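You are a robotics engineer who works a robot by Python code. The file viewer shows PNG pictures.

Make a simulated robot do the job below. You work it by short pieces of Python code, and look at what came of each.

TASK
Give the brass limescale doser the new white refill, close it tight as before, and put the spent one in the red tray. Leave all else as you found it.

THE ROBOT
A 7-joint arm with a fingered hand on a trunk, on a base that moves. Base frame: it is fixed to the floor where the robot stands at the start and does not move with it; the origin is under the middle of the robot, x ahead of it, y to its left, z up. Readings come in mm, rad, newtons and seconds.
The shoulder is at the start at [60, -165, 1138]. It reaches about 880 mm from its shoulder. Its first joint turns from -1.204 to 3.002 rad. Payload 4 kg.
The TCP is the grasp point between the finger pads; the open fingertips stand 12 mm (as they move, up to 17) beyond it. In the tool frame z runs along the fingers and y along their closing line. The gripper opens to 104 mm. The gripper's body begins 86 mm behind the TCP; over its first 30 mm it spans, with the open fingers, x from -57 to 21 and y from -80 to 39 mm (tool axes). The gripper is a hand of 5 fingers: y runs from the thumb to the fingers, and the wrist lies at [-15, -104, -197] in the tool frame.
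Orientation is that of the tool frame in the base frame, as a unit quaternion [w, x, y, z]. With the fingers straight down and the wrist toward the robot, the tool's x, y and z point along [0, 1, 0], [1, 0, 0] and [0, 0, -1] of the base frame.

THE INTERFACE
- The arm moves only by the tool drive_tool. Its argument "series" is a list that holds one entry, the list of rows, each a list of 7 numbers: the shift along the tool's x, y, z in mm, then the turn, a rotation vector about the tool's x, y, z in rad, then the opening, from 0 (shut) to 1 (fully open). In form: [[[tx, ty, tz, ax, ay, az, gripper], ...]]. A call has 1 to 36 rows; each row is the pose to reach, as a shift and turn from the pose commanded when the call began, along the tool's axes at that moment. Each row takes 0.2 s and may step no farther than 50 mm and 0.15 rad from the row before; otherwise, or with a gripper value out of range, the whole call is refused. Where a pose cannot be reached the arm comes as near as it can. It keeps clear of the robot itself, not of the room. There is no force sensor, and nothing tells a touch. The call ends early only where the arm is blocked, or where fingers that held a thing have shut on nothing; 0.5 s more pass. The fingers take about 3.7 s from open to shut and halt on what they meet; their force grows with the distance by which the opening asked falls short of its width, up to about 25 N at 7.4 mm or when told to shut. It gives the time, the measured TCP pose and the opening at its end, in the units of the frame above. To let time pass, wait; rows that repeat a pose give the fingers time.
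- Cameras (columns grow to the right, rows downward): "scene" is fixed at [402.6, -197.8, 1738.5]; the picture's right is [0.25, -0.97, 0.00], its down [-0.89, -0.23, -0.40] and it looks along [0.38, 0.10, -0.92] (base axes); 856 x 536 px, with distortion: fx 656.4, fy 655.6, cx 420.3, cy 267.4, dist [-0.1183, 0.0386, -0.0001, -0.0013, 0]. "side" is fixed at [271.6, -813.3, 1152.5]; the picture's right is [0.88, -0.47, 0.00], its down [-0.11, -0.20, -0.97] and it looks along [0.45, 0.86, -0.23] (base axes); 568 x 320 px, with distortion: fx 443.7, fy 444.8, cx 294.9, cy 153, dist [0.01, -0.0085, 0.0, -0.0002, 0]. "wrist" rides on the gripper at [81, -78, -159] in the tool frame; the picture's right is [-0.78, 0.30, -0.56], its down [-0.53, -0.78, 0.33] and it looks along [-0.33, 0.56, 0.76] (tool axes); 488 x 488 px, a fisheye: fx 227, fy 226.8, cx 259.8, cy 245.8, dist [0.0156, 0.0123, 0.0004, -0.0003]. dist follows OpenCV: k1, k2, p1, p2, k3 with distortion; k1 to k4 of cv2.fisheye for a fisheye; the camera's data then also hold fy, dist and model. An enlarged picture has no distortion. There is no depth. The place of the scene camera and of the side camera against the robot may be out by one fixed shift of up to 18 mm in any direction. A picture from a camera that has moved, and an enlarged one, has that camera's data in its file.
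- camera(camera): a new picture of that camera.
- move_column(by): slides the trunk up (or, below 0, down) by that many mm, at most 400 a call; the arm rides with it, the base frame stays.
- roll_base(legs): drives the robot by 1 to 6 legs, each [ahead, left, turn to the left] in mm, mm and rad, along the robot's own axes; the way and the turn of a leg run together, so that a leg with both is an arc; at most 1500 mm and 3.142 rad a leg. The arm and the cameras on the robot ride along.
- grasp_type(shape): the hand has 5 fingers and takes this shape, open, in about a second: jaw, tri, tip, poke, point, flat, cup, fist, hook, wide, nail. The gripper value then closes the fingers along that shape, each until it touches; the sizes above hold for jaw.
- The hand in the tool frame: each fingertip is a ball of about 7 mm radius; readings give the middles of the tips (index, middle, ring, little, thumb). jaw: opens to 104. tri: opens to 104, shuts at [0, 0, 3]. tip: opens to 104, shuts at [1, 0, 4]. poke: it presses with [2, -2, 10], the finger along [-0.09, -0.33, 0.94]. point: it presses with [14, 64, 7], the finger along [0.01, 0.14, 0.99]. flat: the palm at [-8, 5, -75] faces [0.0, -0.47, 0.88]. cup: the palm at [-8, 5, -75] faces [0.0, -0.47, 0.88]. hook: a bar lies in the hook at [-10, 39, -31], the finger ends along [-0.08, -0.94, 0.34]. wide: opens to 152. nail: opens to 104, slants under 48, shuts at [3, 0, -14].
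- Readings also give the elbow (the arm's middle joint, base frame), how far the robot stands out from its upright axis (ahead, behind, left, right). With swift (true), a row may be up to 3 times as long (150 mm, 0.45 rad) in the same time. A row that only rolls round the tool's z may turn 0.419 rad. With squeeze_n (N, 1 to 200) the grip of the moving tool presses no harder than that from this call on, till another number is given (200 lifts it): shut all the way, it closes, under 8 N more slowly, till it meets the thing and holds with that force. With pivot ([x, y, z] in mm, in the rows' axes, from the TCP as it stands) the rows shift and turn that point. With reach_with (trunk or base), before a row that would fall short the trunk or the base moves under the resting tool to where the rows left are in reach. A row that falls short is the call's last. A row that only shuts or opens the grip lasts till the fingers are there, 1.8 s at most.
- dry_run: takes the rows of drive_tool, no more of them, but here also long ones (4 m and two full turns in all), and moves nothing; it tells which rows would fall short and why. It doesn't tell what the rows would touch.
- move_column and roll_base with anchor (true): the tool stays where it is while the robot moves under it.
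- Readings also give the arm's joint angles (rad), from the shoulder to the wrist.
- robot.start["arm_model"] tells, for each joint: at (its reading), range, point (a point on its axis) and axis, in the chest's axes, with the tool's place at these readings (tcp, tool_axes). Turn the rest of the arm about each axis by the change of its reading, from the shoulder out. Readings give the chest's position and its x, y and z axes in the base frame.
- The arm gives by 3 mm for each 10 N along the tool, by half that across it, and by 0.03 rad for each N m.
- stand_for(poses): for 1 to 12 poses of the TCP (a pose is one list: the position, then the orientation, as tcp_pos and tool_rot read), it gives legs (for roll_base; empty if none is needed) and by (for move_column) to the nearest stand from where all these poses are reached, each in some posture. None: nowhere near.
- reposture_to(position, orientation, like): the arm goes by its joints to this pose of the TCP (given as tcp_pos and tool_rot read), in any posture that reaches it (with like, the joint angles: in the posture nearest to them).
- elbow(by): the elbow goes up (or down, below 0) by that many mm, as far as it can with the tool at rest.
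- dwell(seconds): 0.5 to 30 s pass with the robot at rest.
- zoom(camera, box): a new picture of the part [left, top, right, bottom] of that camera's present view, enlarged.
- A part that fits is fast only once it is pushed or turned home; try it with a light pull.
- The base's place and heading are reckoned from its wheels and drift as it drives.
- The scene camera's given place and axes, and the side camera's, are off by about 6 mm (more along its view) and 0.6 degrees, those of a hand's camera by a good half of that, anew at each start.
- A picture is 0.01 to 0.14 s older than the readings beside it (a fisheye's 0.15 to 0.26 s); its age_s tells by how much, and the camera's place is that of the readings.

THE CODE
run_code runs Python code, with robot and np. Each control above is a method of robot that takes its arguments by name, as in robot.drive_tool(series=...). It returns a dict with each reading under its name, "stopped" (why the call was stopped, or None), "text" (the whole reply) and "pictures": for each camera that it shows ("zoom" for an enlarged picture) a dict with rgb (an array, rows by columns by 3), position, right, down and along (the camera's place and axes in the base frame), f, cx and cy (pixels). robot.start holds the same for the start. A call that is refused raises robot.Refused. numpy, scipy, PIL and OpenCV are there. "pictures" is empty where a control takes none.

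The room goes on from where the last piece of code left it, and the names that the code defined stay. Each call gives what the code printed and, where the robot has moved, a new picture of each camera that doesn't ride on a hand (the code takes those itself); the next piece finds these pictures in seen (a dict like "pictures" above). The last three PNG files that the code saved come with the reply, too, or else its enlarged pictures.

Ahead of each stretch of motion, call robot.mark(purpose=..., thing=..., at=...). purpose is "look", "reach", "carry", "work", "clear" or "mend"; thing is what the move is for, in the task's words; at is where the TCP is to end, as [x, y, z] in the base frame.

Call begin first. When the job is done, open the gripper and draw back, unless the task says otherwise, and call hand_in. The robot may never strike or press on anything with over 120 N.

Request:
begin()

```text
The code runs in /workdir/runs/start0.
time_s: 0.0
tcp_pos: [428.8, 139.4, 1047.2]
tool_rot: [0.0, 0.707, 0.707, -0.001]
width: 103.6
shape: jaw
fingertips: [[5.9, 57.8, 2.6], [-11.4, 58.1, 4.2], [-27.8, 58.6, 0.0], [-42.9, 56.9, -19.2], [0.0, -58.9, 1.4]]
joint angles: [1.937, 0.136, -1.553, 1.944, -1.838, 1.651, -1.347]
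elbow: [375.7, -189.2, 1260.3]
trunk travel left (down, up): [-633.0, 277.0]
robot x, y, heading: [-0.8, -2.2, -0.002]
stands out: [506.0, 240.0, 240.0, 251.0]
chest position: [2.4, -0.4, 1139.6]
chest axes: [[1.0, 0.0, -0.0025], [0.0, 1.0, 0.0008], [0.0025, -0.0008, 1.0]]
at 0 s; pictures: scene, side
```

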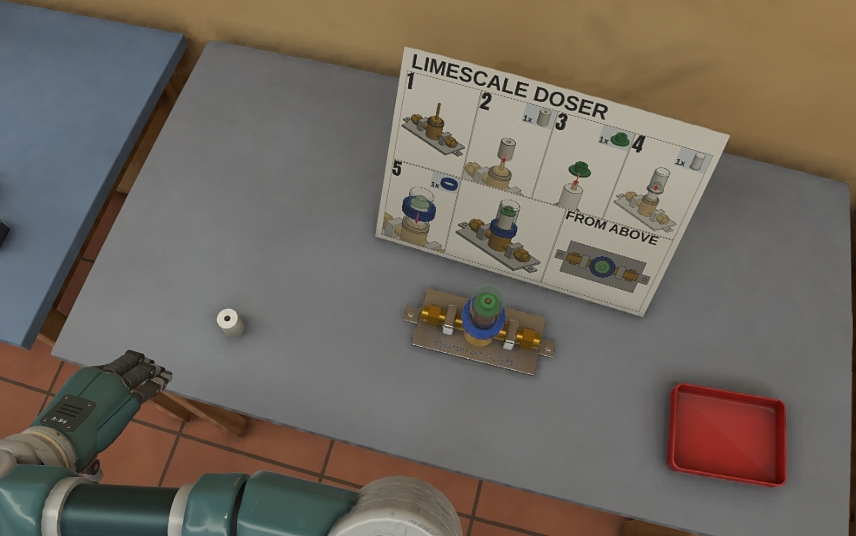

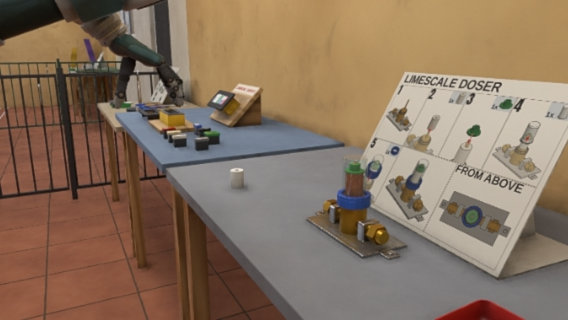

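```python
from PIL import Image
def Z(cam,box,name):
    r=robot.zoom(camera=cam,box=box)
    p=r['pictures']['zoom']
    Image.fromarray(p['rgb']).save(name)
    return p
a=Z('scene',[370,40,740,325],'a.png')
b=Z('scene',[395,270,565,385],'b.png')
c=Z('side',[300,145,410,265],'c.png')
print({k:v for k,v in a.items() if k!='rgb'}, a['rgb'].shape)
print(robot.start.keys())
print(robot.start['arm_model'])
```

```text
{'position': array([ 402.6, -197.8, 1738.5]), 'right': array([ 0.2474, -0.9689,  0.    ]), 'down': array([-0.8897, -0.2272, -0.396 ]), 'along': array([ 0.3837,  0.098 , -0.9182]), 'f': 1185.9, 'cx': 172.3, 'cy': 429.0, 'age_s': 0.092} (537, 856, 3)
dict_keys(['stopped', 'text', 'time_s', 'tcp_pos', 'tool_rot', 'width', 'shape', 'fingertips', 'joint angles', 'elbow', 'trunk travel left (down, up)', 'robot x, y, heading', 'stands out', 'chest position', 'chest axes', 'pictures', 'arm_model'])
{'at': [1.93801, 0.13561, -1.55404, 1.9436, -1.83748, 1.65073, -1.3467], 'range': [[-1.15192, 2.96706], [-0.40143, 2.56563], [-2.56563, 2.56563], [0.03491, 2.51327], [-2.86234, 2.86234], [-2.00713, 2.00713], [-3.00197, 3.00197]], 'point': [[57.1, -94.1, 0.1], [57.1, -164.1, 0.2], [151.3, -177.9, 36.7], [373.6, -190.2, 123.3], [368.7, -86.0, 123.1], [319.8, 125.5, 107.6], [353.1, 125.5, 63.8]], 'axis': [[0.0, -1.0, 0.0008], [0.3614, -0.0007, -0.9324], [0.9238, -0.135, 0.3582], [-0.3635, -0.0158, 0.9315], [-0.2247, 0.9718, -0.0712], [-0.7763, -0.2227, -0.5897], [0.605, -0.0007, -0.7962]], 'slides': [False, False, False, False, False, False, False], 'tcp': [425.0, 140.3, -89.2], 'tool_axes': [[0.0001, 1.0, -0.0008], [1.0, -0.0001, 0.004], [0.004, -0.0008, -1.0]]}
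at 0 s; pictures: a.png, b.png, c.png
```

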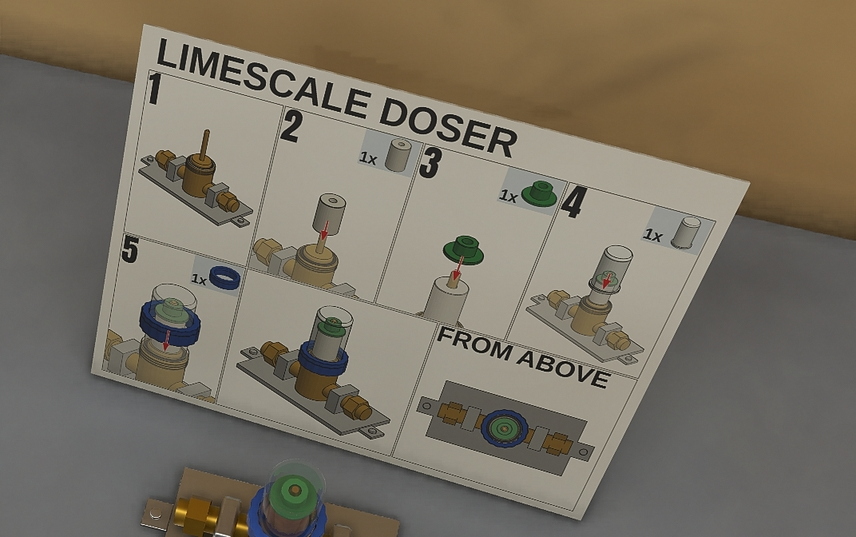

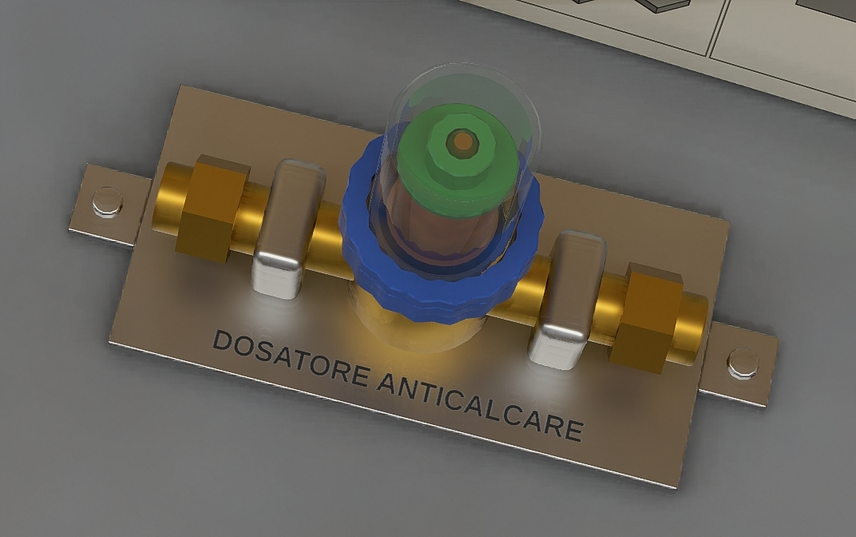

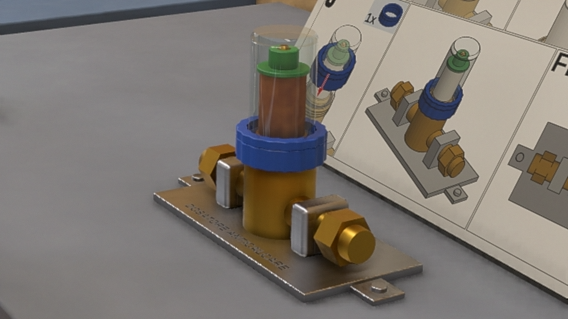

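```python
a=Z('scene',[385,70,560,200],'a.png')
b=Z('scene',[545,105,720,245],'b.png')
c=Z('scene',[370,155,560,285],'c.png')
```

```text
at 0 s; pictures: a.png, b.png, c.png
```

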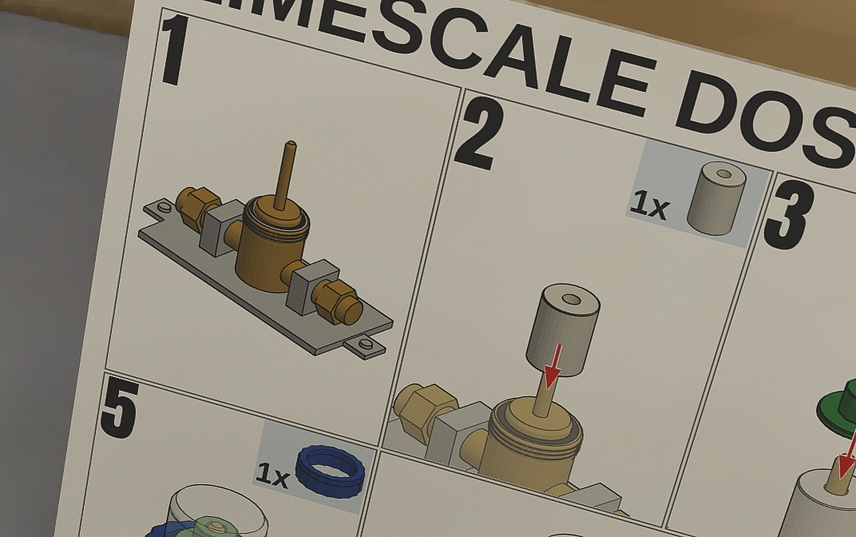

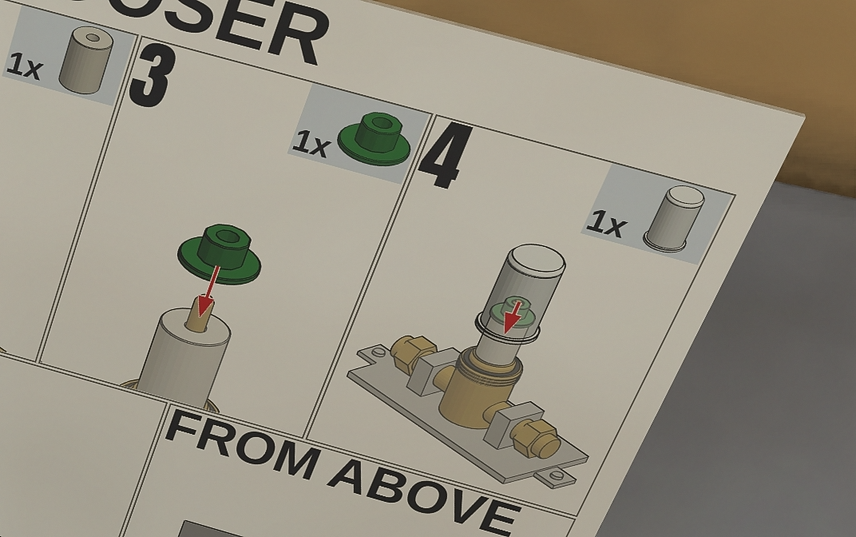

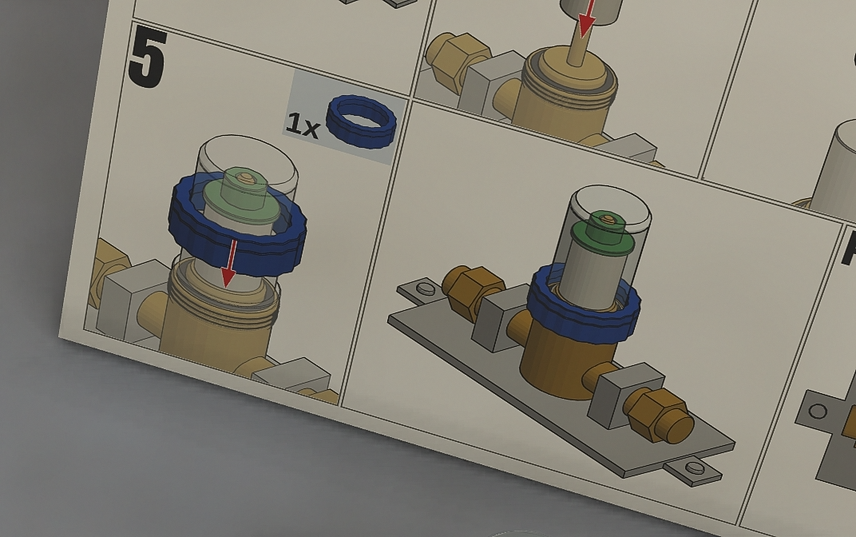

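```python
zs1=Z('scene',[435,275,535,355],'a.png')
zd1=Z('side',[320,150,390,240],'b.png')
zs2=Z('scene',[190,295,270,345],'c.png')
for p in (zs1,zd1,zs2): print({k:v for k,v in p.items() if k!='rgb'}, p['rgb'].shape)
```

```text
{'position': array([ 402.6, -197.8, 1738.5]), 'right': array([ 0.2474, -0.9689,  0.    ]), 'down': array([-0.8897, -0.2272, -0.396 ]), 'along': array([ 0.3837,  0.098 , -0.9182]), 'f': 4368.0, 'cx': -5.1, 'cy': -50.7, 'age_s': 0.092} (537, 856, 3)
{'position': array([ 271.6, -813.3, 1152.5]), 'right': array([ 0.8847, -0.4661,  0.    ]), 'down': array([-0.1061, -0.2015, -0.9737]), 'along': array([ 0.4538,  0.8615, -0.2277]), 'f': 1577.2, 'cx': 70.3, 'cy': 10.7, 'age_s': 0.06} (319, 568, 3)
{'position': array([ 402.6, -197.8, 1738.5]), 'right': array([ 0.2474, -0.9689,  0.    ]), 'down': array([-0.8897, -0.2272, -0.396 ]), 'along': array([ 0.3837,  0.098 , -0.9182]), 'f': 6805.7, 'cx': 2422.8, 'cy': -284.9, 'age_s': 0.092} (537, 856, 3)
at 0 s; pictures: a.png, b.png, c.png
```

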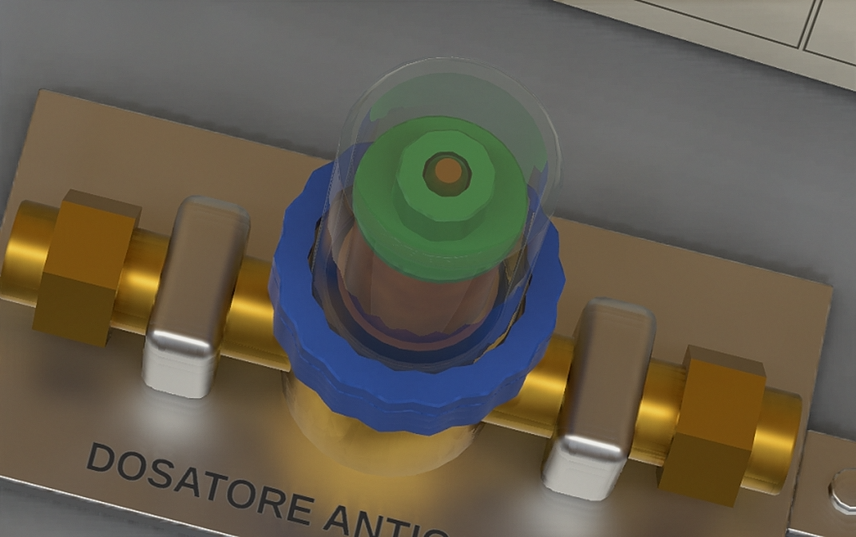

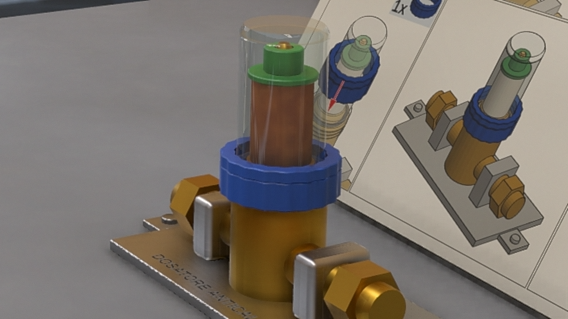

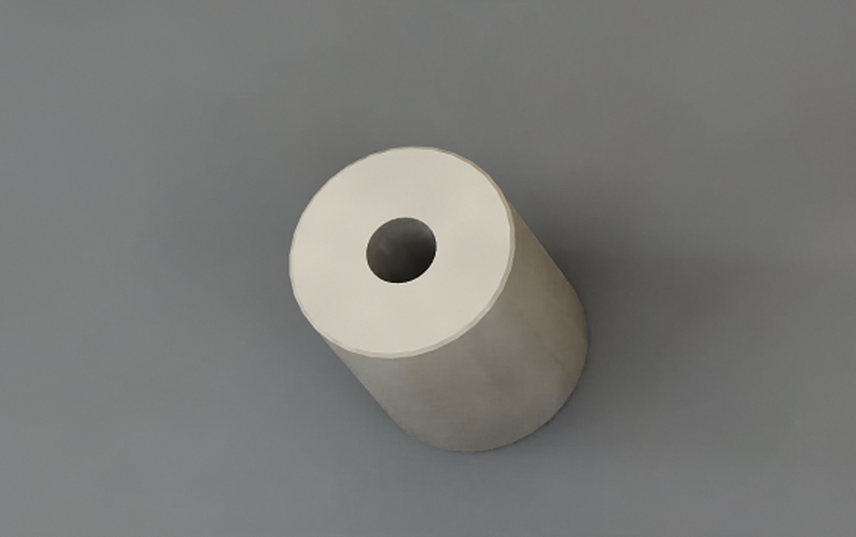

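```python
import cv2
from scipy.spatial.transform import Rotation as Rot
def ray(p,u,v):
    d=p['along']+p['right']*(u-p['cx'])/p['f']+p['down']*(v-p['cy'])/p['f']
    return np.array(p['position'],float),d/np.linalg.norm(d)
def tri(*rays):
    A=np.zeros((3,3));b=np.zeros(3)
    for o,d in rays:
        M=np.eye(3)-np.outer(d,d);A+=M;b+=M@o
    x=np.linalg.solve(A,b)
    return x,[round(float(np.linalg.norm(np.cross(x-o,d))),2) for o,d in rays]
def atz(r,z):
    o,d=r;return o+d*(z-o[2])/d[2]
def proj(p,X):
    X=np.atleast_2d(X)-p['position']
    z=X@p['along']
    return np.stack([p['cx']+p['f']*(X@p['right'])/z,p['cy']+p['f']*(X@p['down'])/z],1)
np.set_printoptions(precision=2,suppress=True)
print('stem top',tri(ray(zs1,448,170),ray(zd1,284,44)))
zd2=Z('side',[205,155,275,200],'a.png')
zs3=Z('scene',[20,330,200,480],'b.png')
w=robot.camera(camera='wrist')['pictures']['wrist']
Image.fromarray(w['rgb']).save('c.png')
print({k:v for k,v in w.items() if k!='rgb'})
print({k:v for k,v in robot.start['pictures']['scene'].items() if k!='rgb'})
```

```text
stem top (array([ 704.57, -209.88,  963.67]), [1.08, 1.08])
{'position': array([ 352.4,  219.7, 1206.1]), 'right': array([ 0.3 , -0.78,  0.56]), 'down': array([-0.78, -0.54, -0.33]), 'along': array([ 0.55, -0.33, -0.76]), 'f': 227.0, 'cx': 259.8, 'cy': 245.8, 'fy': 226.8, 'dist': array([ 0.02,  0.01,  0.  , -0.  ]), 'model': 'fisheye', 'age_s': 0.218}
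{'position': array([ 402.6, -197.8, 1738.5]), 'right': array([ 0.25, -0.97,  0.  ]), 'down': array([-0.89, -0.23, -0.4 ]), 'along': array([ 0.38,  0.1 , -0.92]), 'f': 656.4, 'cx': 420.3, 'cy': 267.4, 'fy': 655.6, 'dist': array([-0.12,  0.04, -0.  , -0.  ,  0.  ]), 'model': 'radial', 'age_s': 0.092}
at 0 s; pictures: a.png, b.png, c.png
```

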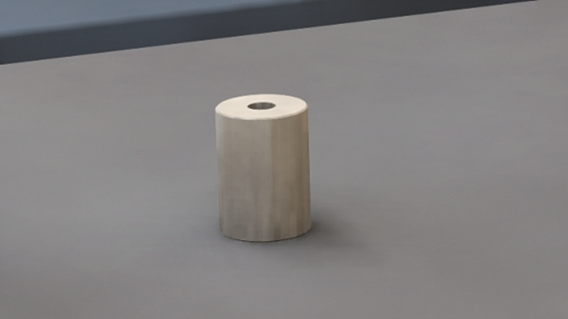

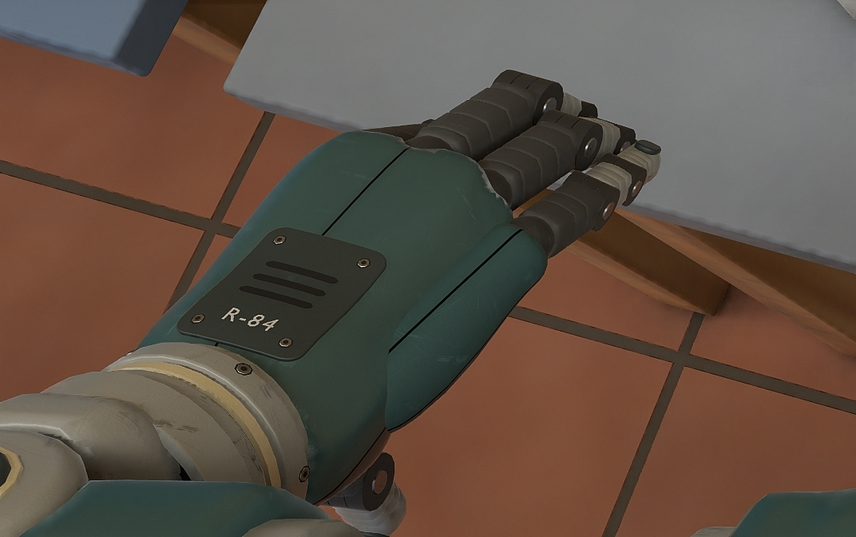

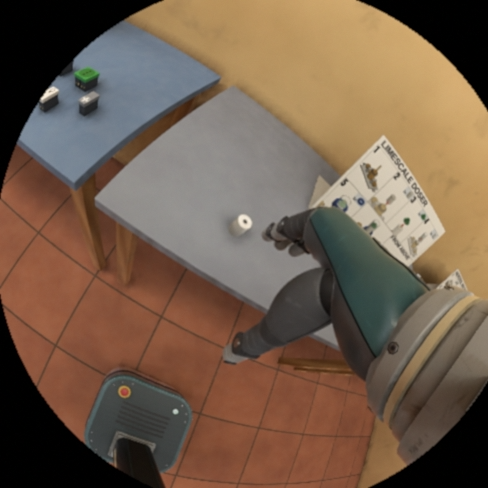

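```python
print('refill top',tri(ray(zs2,401.5,250),ray(zd2,261.5,105.5)))
zsb=Z('scene',[395,270,565,385],'a.png')
zdc=Z('side',[300,145,410,265],'b.png')
for n,s,d in [('FL',(109,341),(153,194)),('FR',(677,487),(305,295)),('BR',(730,221),(423,264)),('screwR',(743,361),(379,285)),('screwL',(107,201),(197,177))]:
    print(n,tri(ray(zsb,*s),ray(zdc,*d)))
zw=Z('wrist',[215,200,275,250],'c.png')
print({k:v for k,v in zw.items() if k!='rgb'},zw['rgb'].shape)
```

```text
refill top (array([619.41, 136.03, 877.83]), [1.07, 1.07])
FL (array([ 660.65, -119.27,  839.61]), [0.2, 0.2])
FR (array([ 660.8 , -297.94,  838.43]), [1.96, 1.96])
BR (array([ 748.65, -299.07,  839.32]), [2.54, 2.54])
screwR (array([ 704.54, -310.64,  840.16]), [2.49, 2.49])
screwL (array([ 704.35, -107.36,  840.77]), [0.38, 0.38])
{'position': array([ 352.4,  219.7, 1206.1]), 'right': array([ 0.3 , -0.78,  0.56]), 'down': array([-0.78, -0.54, -0.33]), 'along': array([ 0.55, -0.33, -0.76]), 'f': 1805.6, 'cx': 365.1, 'cy': 414.0, 'age_s': 0.218} (488, 488, 3)
at 0 s; pictures: a.png, b.png, c.png
```

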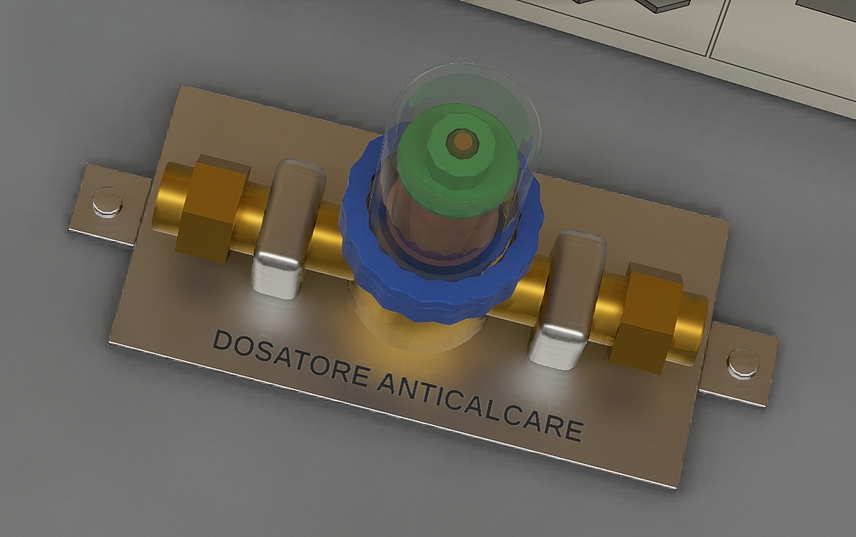

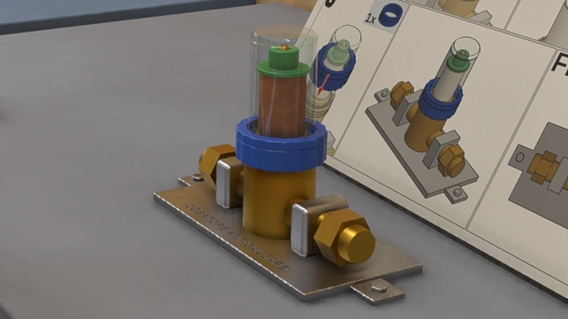

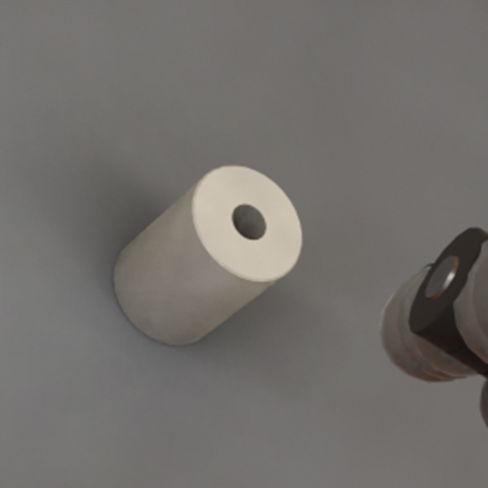

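```python
np.set_printoptions(precision=4,suppress=True)
print(zw['right'],zw['down'],zw['along'])
np.set_printoptions(precision=2,suppress=True)
r=ray(zw,249,221.5);P=np.array([619.41,136.03,877.83])
o,d=r;print('closest on wrist ray',o+d*((P-o)@d), atz(r,877.8))
def circ(c,rad,n=72,ax=None):
    t=np.linspace(0,2*np.pi,n)
    return np.array(c)+rad*np.stack([np.cos(t),np.sin(t),0*t],1)
def draw(p,circles,name,scale=2,pts=()):
    im=cv2.resize(p['rgb'].copy(),None,fx=scale,fy=scale,interpolation=cv2.INTER_CUBIC)
    for c,rad in circles:
        q=(proj(p,circ(c,rad))+0.5)*scale-0.5
        cv2.polylines(im,[np.round(q*16).astype(np.int32)],True,(255,0,0),1,cv2.LINE_AA,4)
    for X in pts:
        q=(proj(p,X)[0]+0.5)*scale-0.5
        cv2.circle(im,tuple(int(round(a)) for a in q),3,(255,255,0),-1)
    Image.fromarray(im).save(name)
zd1=Z('side',[325,152,385,215],'b.png')
x,y=704.6,-209.5
C=[((x,y,973),22),((x,y,962),9.5),((x,y,950),17),((x,y,910),29),((x,y,894),29),((x,y,839),23)]
draw(zs1,C,'a.png',1.5);draw(zd1,C,'b.png',2.5)
draw(zd2,[((619.4,136,877.8),15),((619.4,136,836),15)],'c.png')
```

```text
[ 0.2975 -0.7761  0.5561] [-0.7771 -0.5352 -0.3311] [ 0.5546 -0.3337 -0.7623]
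closest on wrist ray [616.93 122.7  879.78] [618.53 122.11 877.8 ]
at 0 s; pictures: a.png, b.png, c.png
```

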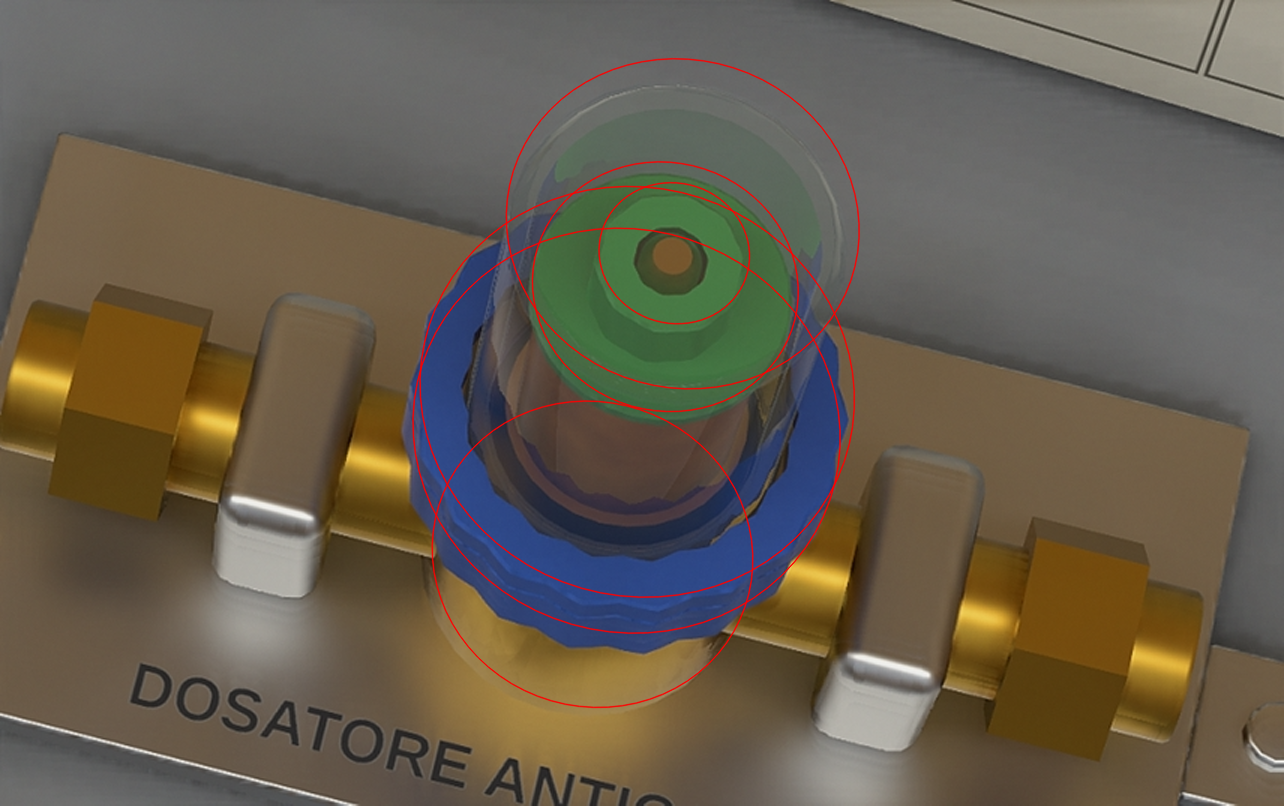

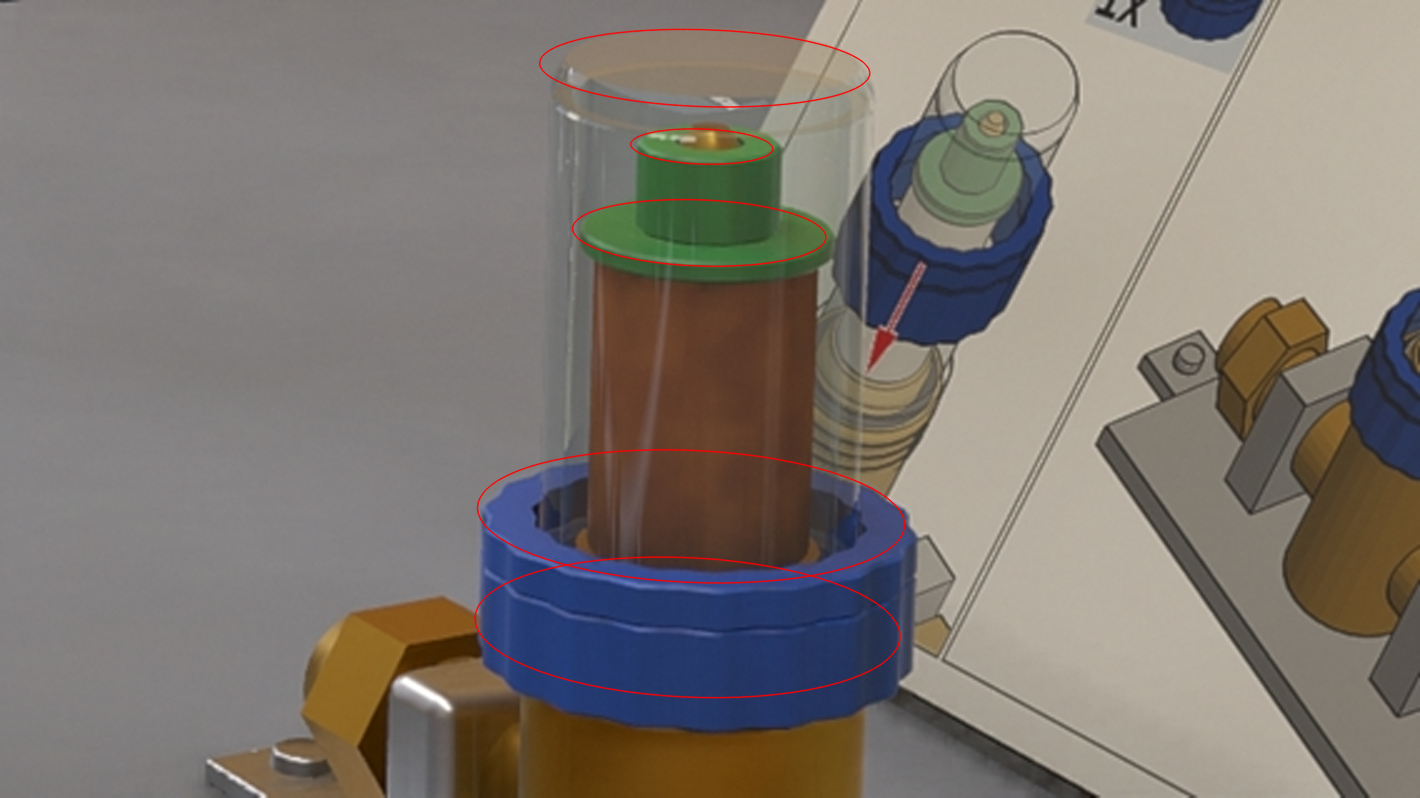

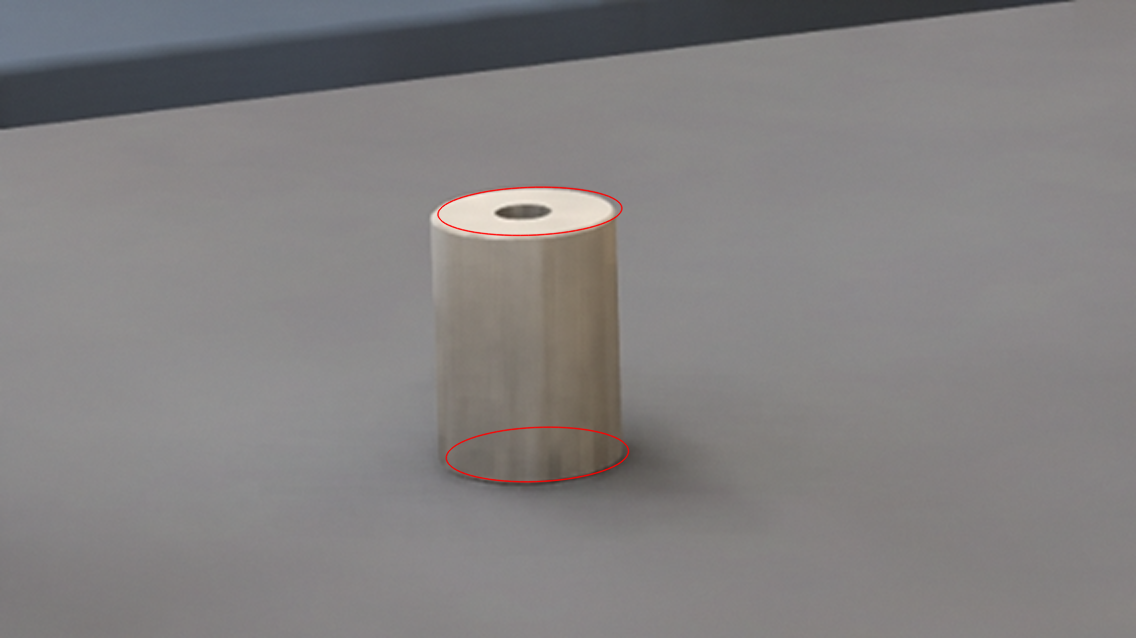

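```python
S0=robot.start['pictures']['scene'];D0=robot.start['pictures']['side']
def rayd(p,u,v):
    K=np.array([[p['f'],0,p['cx']],[0,p['fy'],p['cy']],[0,0,1.]])
    pt=np.array([[[u,v]]],float)
    if p['model']=='fisheye': q=cv2.fisheye.undistortPoints(pt,K,np.array(p['dist'],float))[0,0]
    else: q=cv2.undistortPoints(pt,K,np.array(p['dist'],float))[0,0]
    d=p['along']+p['right']*q[0]+p['down']*q[1]
    return np.array(p['position'],float),d/np.linalg.norm(d)
print('card TL',tri(rayd(S0,405,47),rayd(D0,405,72)))
print('card BR',tri(rayd(S0,642,316),rayd(D0,497,277)))
print('card BL',atz(rayd(S0,376,237),836))
print('card TR',atz(rayd(S0,730,135),1095))
for n,uv in [('tblFL',(52,352)),('tblF',(600,512)),('tblBL',(208,42)),('tblBR',(848,183)),('tblR',(852,500))]: print(n,atz(rayd(S0,*uv),835))
for uv in [(674,383),(785,400),(786,488),(668,470)]: print('tray',atz(rayd(S0,*uv),860))
zt=Z('scene',[650,365,810,500],'a.png')
zt2=Z('side',[400,230,568,320],'b.png')
print(robot.start['text'])
```

```text
card TL (array([ 957.06,  -37.27, 1101.98]), [1.02, 1.02])
card BR (array([ 787.15, -439.14,  838.33]), [3.68, 3.68])
card BL [812.09 -23.32 836.  ]
card TR [ 933.78 -449.59 1095.  ]
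tblFL [514.95 389.12 835.  ]
tblF [ 497.71 -418.64  835.  ]
tblBL [1116.62  381.31  835.  ]
tblBR [1107.21 -758.73  835.  ]
tblR [ 589.48 -762.71  835.  ]
tray [ 687.66 -487.32  860.  ]
tray [ 700.32 -646.61  860.  ]
tray [ 580.27 -654.65  860.  ]
tray [ 568.22 -493.06  860.  ]
time_s: 0.0
tcp_pos: [428.8, 139.4, 1047.2]
tool_rot: [0.0, 0.707, 0.707, -0.001]
width: 103.6
shape: jaw
fingertips: [[5.9, 57.8, 2.6], [-11.4, 58.1, 4.2], [-27.8, 58.6, 0.0], [-42.9, 56.9, -19.2], [0.0, -58.9, 1.4]]
joint angles: [1.937, 0.136, -1.553, 1.944, -1.838, 1.651, -1.347]
elbow: [375.7, -189.2, 1260.3]
trunk travel left (down, up): [-633.0, 277.0]
robot x, y, heading: [-0.8, -2.2, -0.002]
stands out: [506.0, 240.0, 240.0, 251.0]
chest position: [2.4, -0.4, 1139.6]
chest axes: [[1.0, 0.0, -0.0025], [0.0, 1.0, 0.0008], [0.0025, -0.0008, 1.0]]
at 0 s; pictures: a.png, b.png
```

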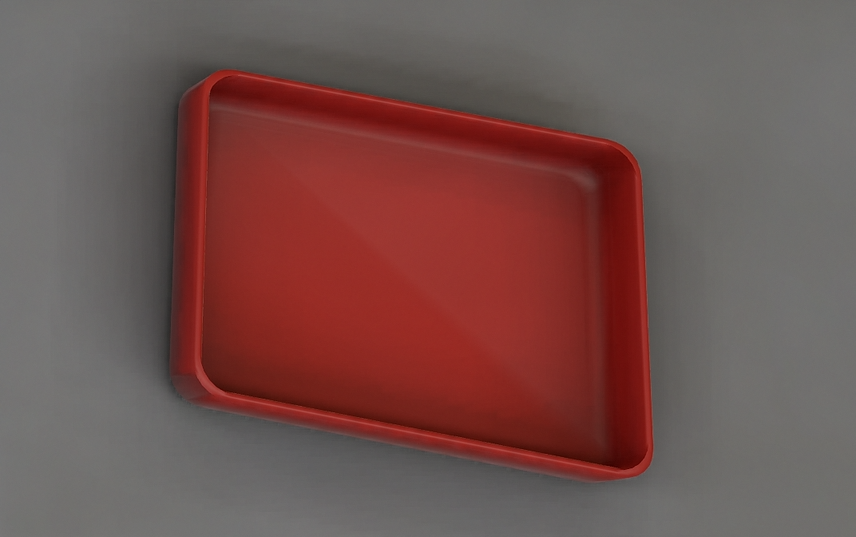

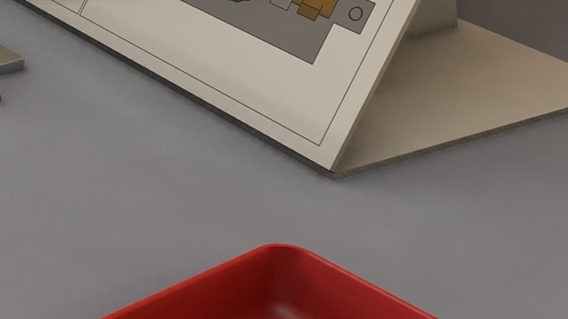

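```python
from scipy.optimize import least_squares
am=robot.start['arm_model']
Q0=np.array(am['at']);PT=np.array(am['point']);AX=np.array(am['axis']);AX/=np.linalg.norm(AX,axis=1)[:,None];RG=np.array(am['range'])
T0=np.array(am['tcp']);RT0=np.array(am['tool_axes']).T
def fk(q):
    R=np.eye(3);t=np.zeros(3);pts=[]
    for i in range(7):
        pts.append(R@PT[i]+t)
        Ri=Rot.from_rotvec(AX[i]*(q[i]-Q0[i])).as_matrix()
        t=t+R@(PT[i]-Ri@PT[i]);R=R@Ri
    return R@T0+t,R@RT0,np.array(pts)
RD=np.array([[0,1,0],[1,0,0],[0,0,-1.]]).T
def Ry(deg): return Rot.from_euler('z',deg,degrees=True).as_matrix()@RD
def quat(R):
    q=Rot.from_matrix(R).as_quat();return [float(q[3]),float(q[0]),float(q[1]),float(q[2])]
def q2R(q): return Rot.from_quat([q[1],q[2],q[3],q[0]]).as_matrix()
def ik(P,R,q0,chest):
    def f(q):
        p,r,_=fk(q)
        return np.r_[(p+chest-P),300*Rot.from_matrix(r@R.T).as_rotvec(),0.5*(q-q0), 0.3*(q-RG.mean(1))/(RG[:,1]-RG[:,0])]
    s=least_squares(f,np.clip(q0,RG[:,0]+.051,RG[:,1]-.051),bounds=(RG[:,0]+.05,RG[:,1]-.05))
    return s.x,np.linalg.norm(s.fun[:6])
for bx,cz in [(0,0),(100,0),(150,0),(150,100)]:
    chest=np.array([2.4+bx,-.4,1139.6+cz]);P=np.array([705,-222,910.])
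    q=Q0.copy()
    for s in np.linspace(0,1,8):
        q,e=ik(np.array([428.8+bx,139,1047+cz])*(1-s)+s*P,Ry(0),q,chest)
    qc=q.copy();print('bx',bx,cz,'q',qc,e)
    for sg in (1,-1):
        q=qc.copy()
        for a in range(15,200,15):
            q,e=ik(P,Ry(sg*a),q,chest)
            if a%30==0 or e>1: print('  ',sg*a,q,round(e,1),fk(q)[2][3]+chest)
            if e>1:break
```

```text
bx 0 0 q [ 1.61  0.76 -1.74  1.32 -1.91  0.91 -2.43] 0.000866050907412177
   30 [ 1.75  0.79 -1.99  1.37 -1.57  0.65 -2.95] 43.6 [ 308.88 -393.42 1177.43]
   -30 [ 1.62  0.65 -1.76  1.3  -2.12  1.21 -1.82] 0.0 [ 340.95 -355.98 1151.51]
   -60 [ 1.61  0.49 -1.77  1.11 -2.1   1.51 -1.41] 0.0 [ 369.26 -305.82 1149.5 ]
   -90 [ 1.57  0.26 -1.74  0.71 -2.03  1.74 -1.15] 0.0 [ 392.92 -234.12 1138.13]
   -120 [ 1.54 -0.   -1.79  0.12 -1.89  1.85 -0.99] 20.5 [ 399.15 -144.19 1124.25]
bx 100 0 q [ 1.66  1.   -1.79  1.77 -2.07  0.99 -2.19] 0.000429664084732258
   30 [ 1.86  1.   -2.07  1.68 -1.57  0.66 -2.95] 9.8 [ 351.54 -441.65 1187.96]
   -30 [ 1.65  0.88 -1.77  1.77 -2.2   1.35 -1.61] 0.0 [ 390.47 -414.41 1154.26]
   -60 [ 1.63  0.72 -1.75  1.63 -2.13  1.68 -1.18] 0.0 [ 427.14 -374.84 1151.71]
   -90 [ 1.59  0.58 -1.7   1.39 -1.99  1.92 -0.82] 0.0 [ 455.39 -333.19 1142.95]
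   -120 [ 1.67  0.43 -1.89  1.08 -1.63  1.96 -0.46] 0.0 [ 475.52 -288.77 1166.33]
   -150 [ 1.71  0.29 -2.16  0.75 -1.18  1.96 -0.19] 0.0 [ 488.02 -246.46 1176.84]
   -180 [ 1.71  0.21 -2.52  0.5  -0.61  1.96  0.1 ] 2.0 [ 493.4  -223.54 1172.09]
bx 150 0 q [ 1.68  1.11 -1.81  1.97 -2.13  1.04 -2.1 ] 0.00036688972491629286
   30 [ 1.63  1.17 -1.75  1.84 -1.7   0.81 -2.94] 0.0 [ 361.13 -469.42 1146.13]
   45 [ 2.19  0.99 -2.52  1.92 -1.6   0.44 -2.95] 49.0 [ 379.66 -441.29 1241.98]
   -30 [ 1.65  0.98 -1.78  1.97 -2.23  1.42 -1.53] 0.0 [ 415.31 -435.57 1153.16]
   -60 [ 1.62  0.82 -1.74  1.84 -2.14  1.75 -1.09] 0.0 [ 456.62 -398.67 1150.2 ]
   -90 [ 1.61  0.68 -1.73  1.62 -1.94  1.96 -0.68] 0.0 [ 486.79 -362.1  1148.8 ]
   -120 [ 1.72  0.55 -1.92  1.37 -1.56  1.96 -0.29] 0.0 [ 506.34 -327.05 1178.2 ]
   -150 [ 1.74  0.49 -2.02  1.13 -1.24  1.96  0.05] 0.0 [ 515.44 -307.72 1183.44]
   -180 [ 1.7   0.51 -1.99  0.97 -1.01  1.94  0.43] 0.0 [ 513.99 -313.71 1171.97]
bx 150 100 q [ 1.54  1.05 -1.95  1.89 -2.37  0.85 -1.92] 0.00036404371704378425
   30 [ 1.58  1.09 -1.99  1.77 -1.84  0.54 -2.84] 0.0 [ 382.27 -457.98 1234.22]
   45 [ 1.93  0.93 -2.52  1.79 -1.71  0.24 -2.95] 34.0 [ 413.59 -430.47 1299.91]
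   -30 [ 1.49  0.93 -1.88  1.89 -2.42  1.28 -1.4 ] 0.0 [ 427.55 -425.09 1216.04]
   -60 [ 1.44  0.78 -1.8   1.76 -2.28  1.61 -1.  ] 0.0 [ 463.24 -388.8  1203.44]
   -90 [ 1.4   0.65 -1.71  1.55 -2.09  1.84 -0.65] 0.0 [ 488.41 -353.23 1188.71]
   -120 [ 1.39  0.55 -1.67  1.29 -1.85  1.96 -0.3 ] 0.0 [ 505.17 -323.85 1183.15]
   -150 [ 1.41  0.48 -1.72  1.04 -1.55  1.96  0.04] 0.0 [ 515.66 -305.01 1189.33]
   -180 [ 1.38  0.49 -1.64  0.87 -1.35  1.94  0.41] 0.0 [ 513.36 -306.4  1180.18]
at 0 s; pictures: none, as the robot has not moved
```

```python
def margin_ik(P,R,q0,chest):
    mid=RG.mean(1);half=(RG[:,1]-RG[:,0])/2
    def f(q):
        p,r,_=fk(q)
        return np.r_[(p+chest-P),300*Rot.from_matrix(r@R.T).as_rotvec(),0.3*(q-q0),0.3*np.exp((np.abs(q-mid)-half)/0.2+1)]
    s=least_squares(f,np.clip(q0,RG[:,0]+.011,RG[:,1]-.011),bounds=(RG[:,0]+.01,RG[:,1]-.01))
    m=np.minimum(s.x-RG[:,0],RG[:,1]-s.x)
    return s.x,np.linalg.norm(s.fun[:6]),m
for bx,by,cz in [(130,0,0),(130,0,100),(130,0,180),(150,0,100),(150,0,180),(150,60,100),(150,-60,100),(150,60,180),(150,-60,180)]:
    chest=np.array([2.4+bx,-.4+by,1139.6+cz]);P=np.array([705,-222,910.])
    q=np.array([1.54,1.05,-1.95,1.89,-2.0,0.7,-2.4]);out=[]
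    for a in range(30,-181,-15):
        q,e,m=margin_ik(P,Ry(a),q,chest)
        out.append(f"{a}:{m.min():.2f}j{m.argmin()+1}"+('X' if e>1 else ''))
    print(bx,by,cz,' '.join(out))
```

```text
130 0 0 30:0.03j7 15:0.51j7 0:0.62j4 -15:0.60j4 -30:0.62j4 -45:0.51j6 -60:0.41j6 -75:0.37j6 -90:0.33j6 -105:0.29j6 -120:0.24j6 -135:0.20j6 -150:0.16j6 -165:0.13j6 -180:0.12j6
130 0 100 30:0.13j7 15:0.54j3 0:0.53j5 -15:0.46j5 -30:0.47j5 -45:0.54j5 -60:0.48j6 -75:0.41j6 -90:0.38j6 -105:0.35j6 -120:0.32j6 -135:0.28j6 -150:0.25j6 -165:0.22j6 -180:0.21j6
130 0 180 30:0.25j7 15:0.54j5 0:0.35j5 -15:0.30j5 -30:0.35j5 -45:0.44j5 -60:0.55j5 -75:0.48j6 -90:0.42j6 -105:0.39j6 -120:0.37j6 -135:0.33j6 -150:0.30j6 -165:0.26j6 -180:0.22j6
150 0 100 30:0.20j7 15:0.56j3 0:0.49j5 -15:0.43j5 -30:0.45j5 -45:0.52j5 -60:0.46j6 -75:0.40j6 -90:0.37j6 -105:0.35j6 -120:0.32j6 -135:0.29j6 -150:0.27j6 -165:0.26j6 -180:0.26j6
150 0 180 30:0.33j7 15:0.47j5 0:0.31j5 -15:0.26j5 -30:0.31j5 -45:0.41j5 -60:0.53j5 -75:0.46j6 -90:0.41j6 -105:0.39j6 -120:0.37j6 -135:0.35j6 -150:0.33j6 -165:0.31j6 -180:0.30j6
150 60 100 30:0.01j7X 15:0.41j3 0:0.55j3 -15:0.47j5 -30:0.45j5 -45:0.50j5 -60:0.52j6 -75:0.42j6 -90:0.38j6 -105:0.35j6 -120:0.33j6 -135:0.30j6 -150:0.27j6 -165:0.24j6 -180:0.23j6
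150 -60 100 30:0.44j7 15:0.56j5 0:0.44j5 -15:0.42j5 -30:0.46j5 -45:0.50j6 -60:0.42j6 -75:0.38j6 -90:0.37j6 -105:0.34j6 -120:0.32j6 -135:0.29j6 -150:0.27j6 -165:0.26j6 -180:0.28j6
150 60 180 30:0.01j7X 15:0.49j3 0:0.38j5 -15:0.29j5 -30:0.31j5 -45:0.39j5 -60:0.49j5 -75:0.52j6 -90:0.44j6 -105:0.40j6 -120:0.38j6 -135:0.36j6 -150:0.33j6 -165:0.30j6 -180:0.28j6
150 -60 180 30:0.53j7 15:0.38j5 0:0.26j5 -15:0.27j5 -30:0.35j5 -45:0.46j5 -60:0.50j6 -75:0.43j6 -90:0.40j6 -105:0.38j6 -120:0.36j6 -135:0.34j6 -150:0.32j6 -165:0.31j6 -180:0.32j6
at 0 s; pictures: none, as the robot has not moved
```

```python
robot.mark(purpose='reach',thing='blue ring of the limescale doser',at=[705,-222,1020])
r=robot.roll_base(legs=[[150,0,0]]);print(r['text'])
r=robot.move_column(by=100)
r=robot.grasp_type(shape='tri');print(r['text'])
last=r
w=robot.camera(camera='wrist')['pictures']['wrist'];W1=w
Image.fromarray(w['rgb']).resize((976,976)).save('c.png')
```

```text
time_s: 2.0
tcp_pos: [574.4, 137.8, 1047.4]
tool_rot: [-0.001, 0.707, 0.707, -0.001]
width: 103.6
shape: jaw
fingertips: [[5.9, 57.8, 2.6], [-11.4, 58.1, 4.2], [-27.8, 58.6, 0.0], [-42.9, 56.9, -19.2], [0.0, -58.9, 1.4]]
joint angles: [1.937, 0.136, -1.555, 1.944, -1.838, 1.649, -1.347]
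elbow: [522.6, -194.3, 1259.9]
trunk travel left (down, up): [-633.0, 277.0]
robot x, y, heading: [142.4, 0.3, -0.005]
stands out: [507.0, 240.0, 240.0, 251.0]
chest position: [147.7, -1.4, 1138.3]
chest axes: [[1.0, -0.0019, -0.0028], [0.0019, 1.0, 0.0008], [0.0028, -0.0008, 1.0]]
time_s: 4.8
tcp_pos: [576.3, 137.0, 1146.3]
tool_rot: [-0.001, 0.707, 0.707, 0.0]
width: 102.1
shape: tri
fingertips: [[9.3, 58.4, 3.6], [-9.1, 58.9, 3.7], [-24.5, -6.5, -50.3], [-36.1, -8.4, -55.2], [0.0, -58.9, 1.4]]
joint angles: [1.937, 0.138, -1.555, 1.944, -1.838, 1.649, -1.346]
elbow: [521.7, -195.8, 1360.9]
trunk travel left (down, up): [-733.0, 177.0]
robot x, y, heading: [142.7, 0.3, -0.005]
stands out: [507.0, 240.0, 240.0, 251.0]
chest position: [147.5, -0.9, 1239.4]
chest axes: [[1.0, -0.0019, -0.0025], [0.0019, 1.0, 0.0008], [0.0025, -0.0008, 1.0]]
at 5 s; pictures: scene, side, c.png
```

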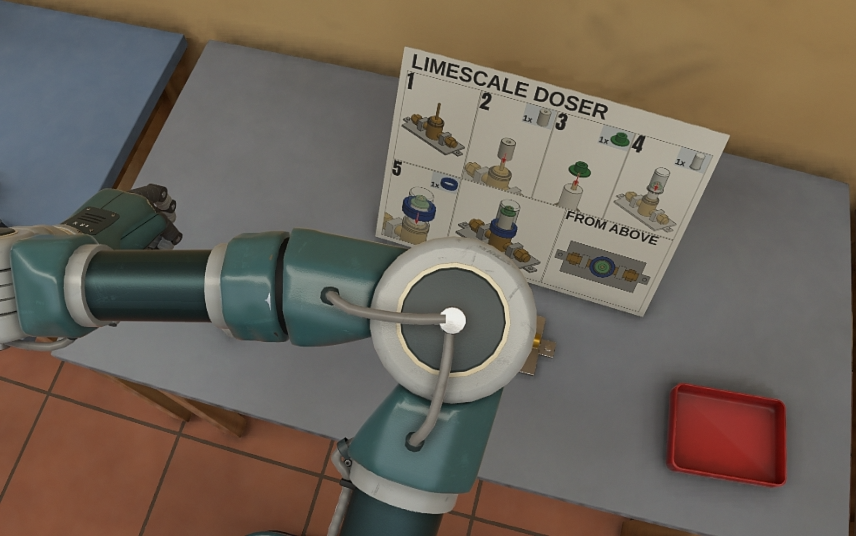

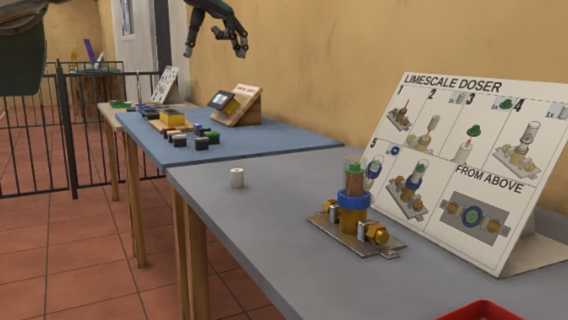

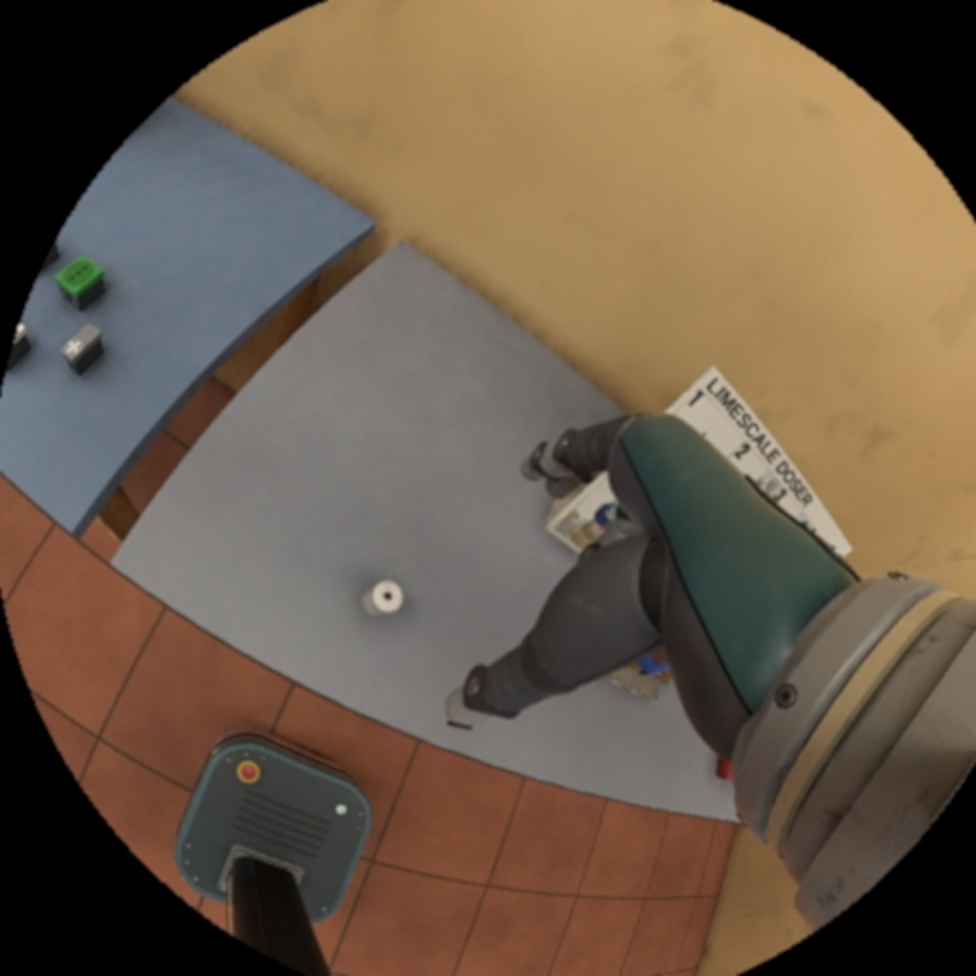

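```python
def tips(r):
    return np.array(r['tcp_pos'])+np.array(r['fingertips'])@q2R(r['tool_rot']).T
zh=Z('side',[160,0,280,68],'a.png')
draw(zh,[],'a.png',2,pts=tips(last))
zw2=Z('wrist',[165,270,225,330],'b.png')
zw3=Z('wrist',[200,195,380,375],'c.png')
draw(zw3,[],'c.png',2,pts=tips(last))
R1=last
```

```text
at 5 s; pictures: a.png, b.png, c.png
```

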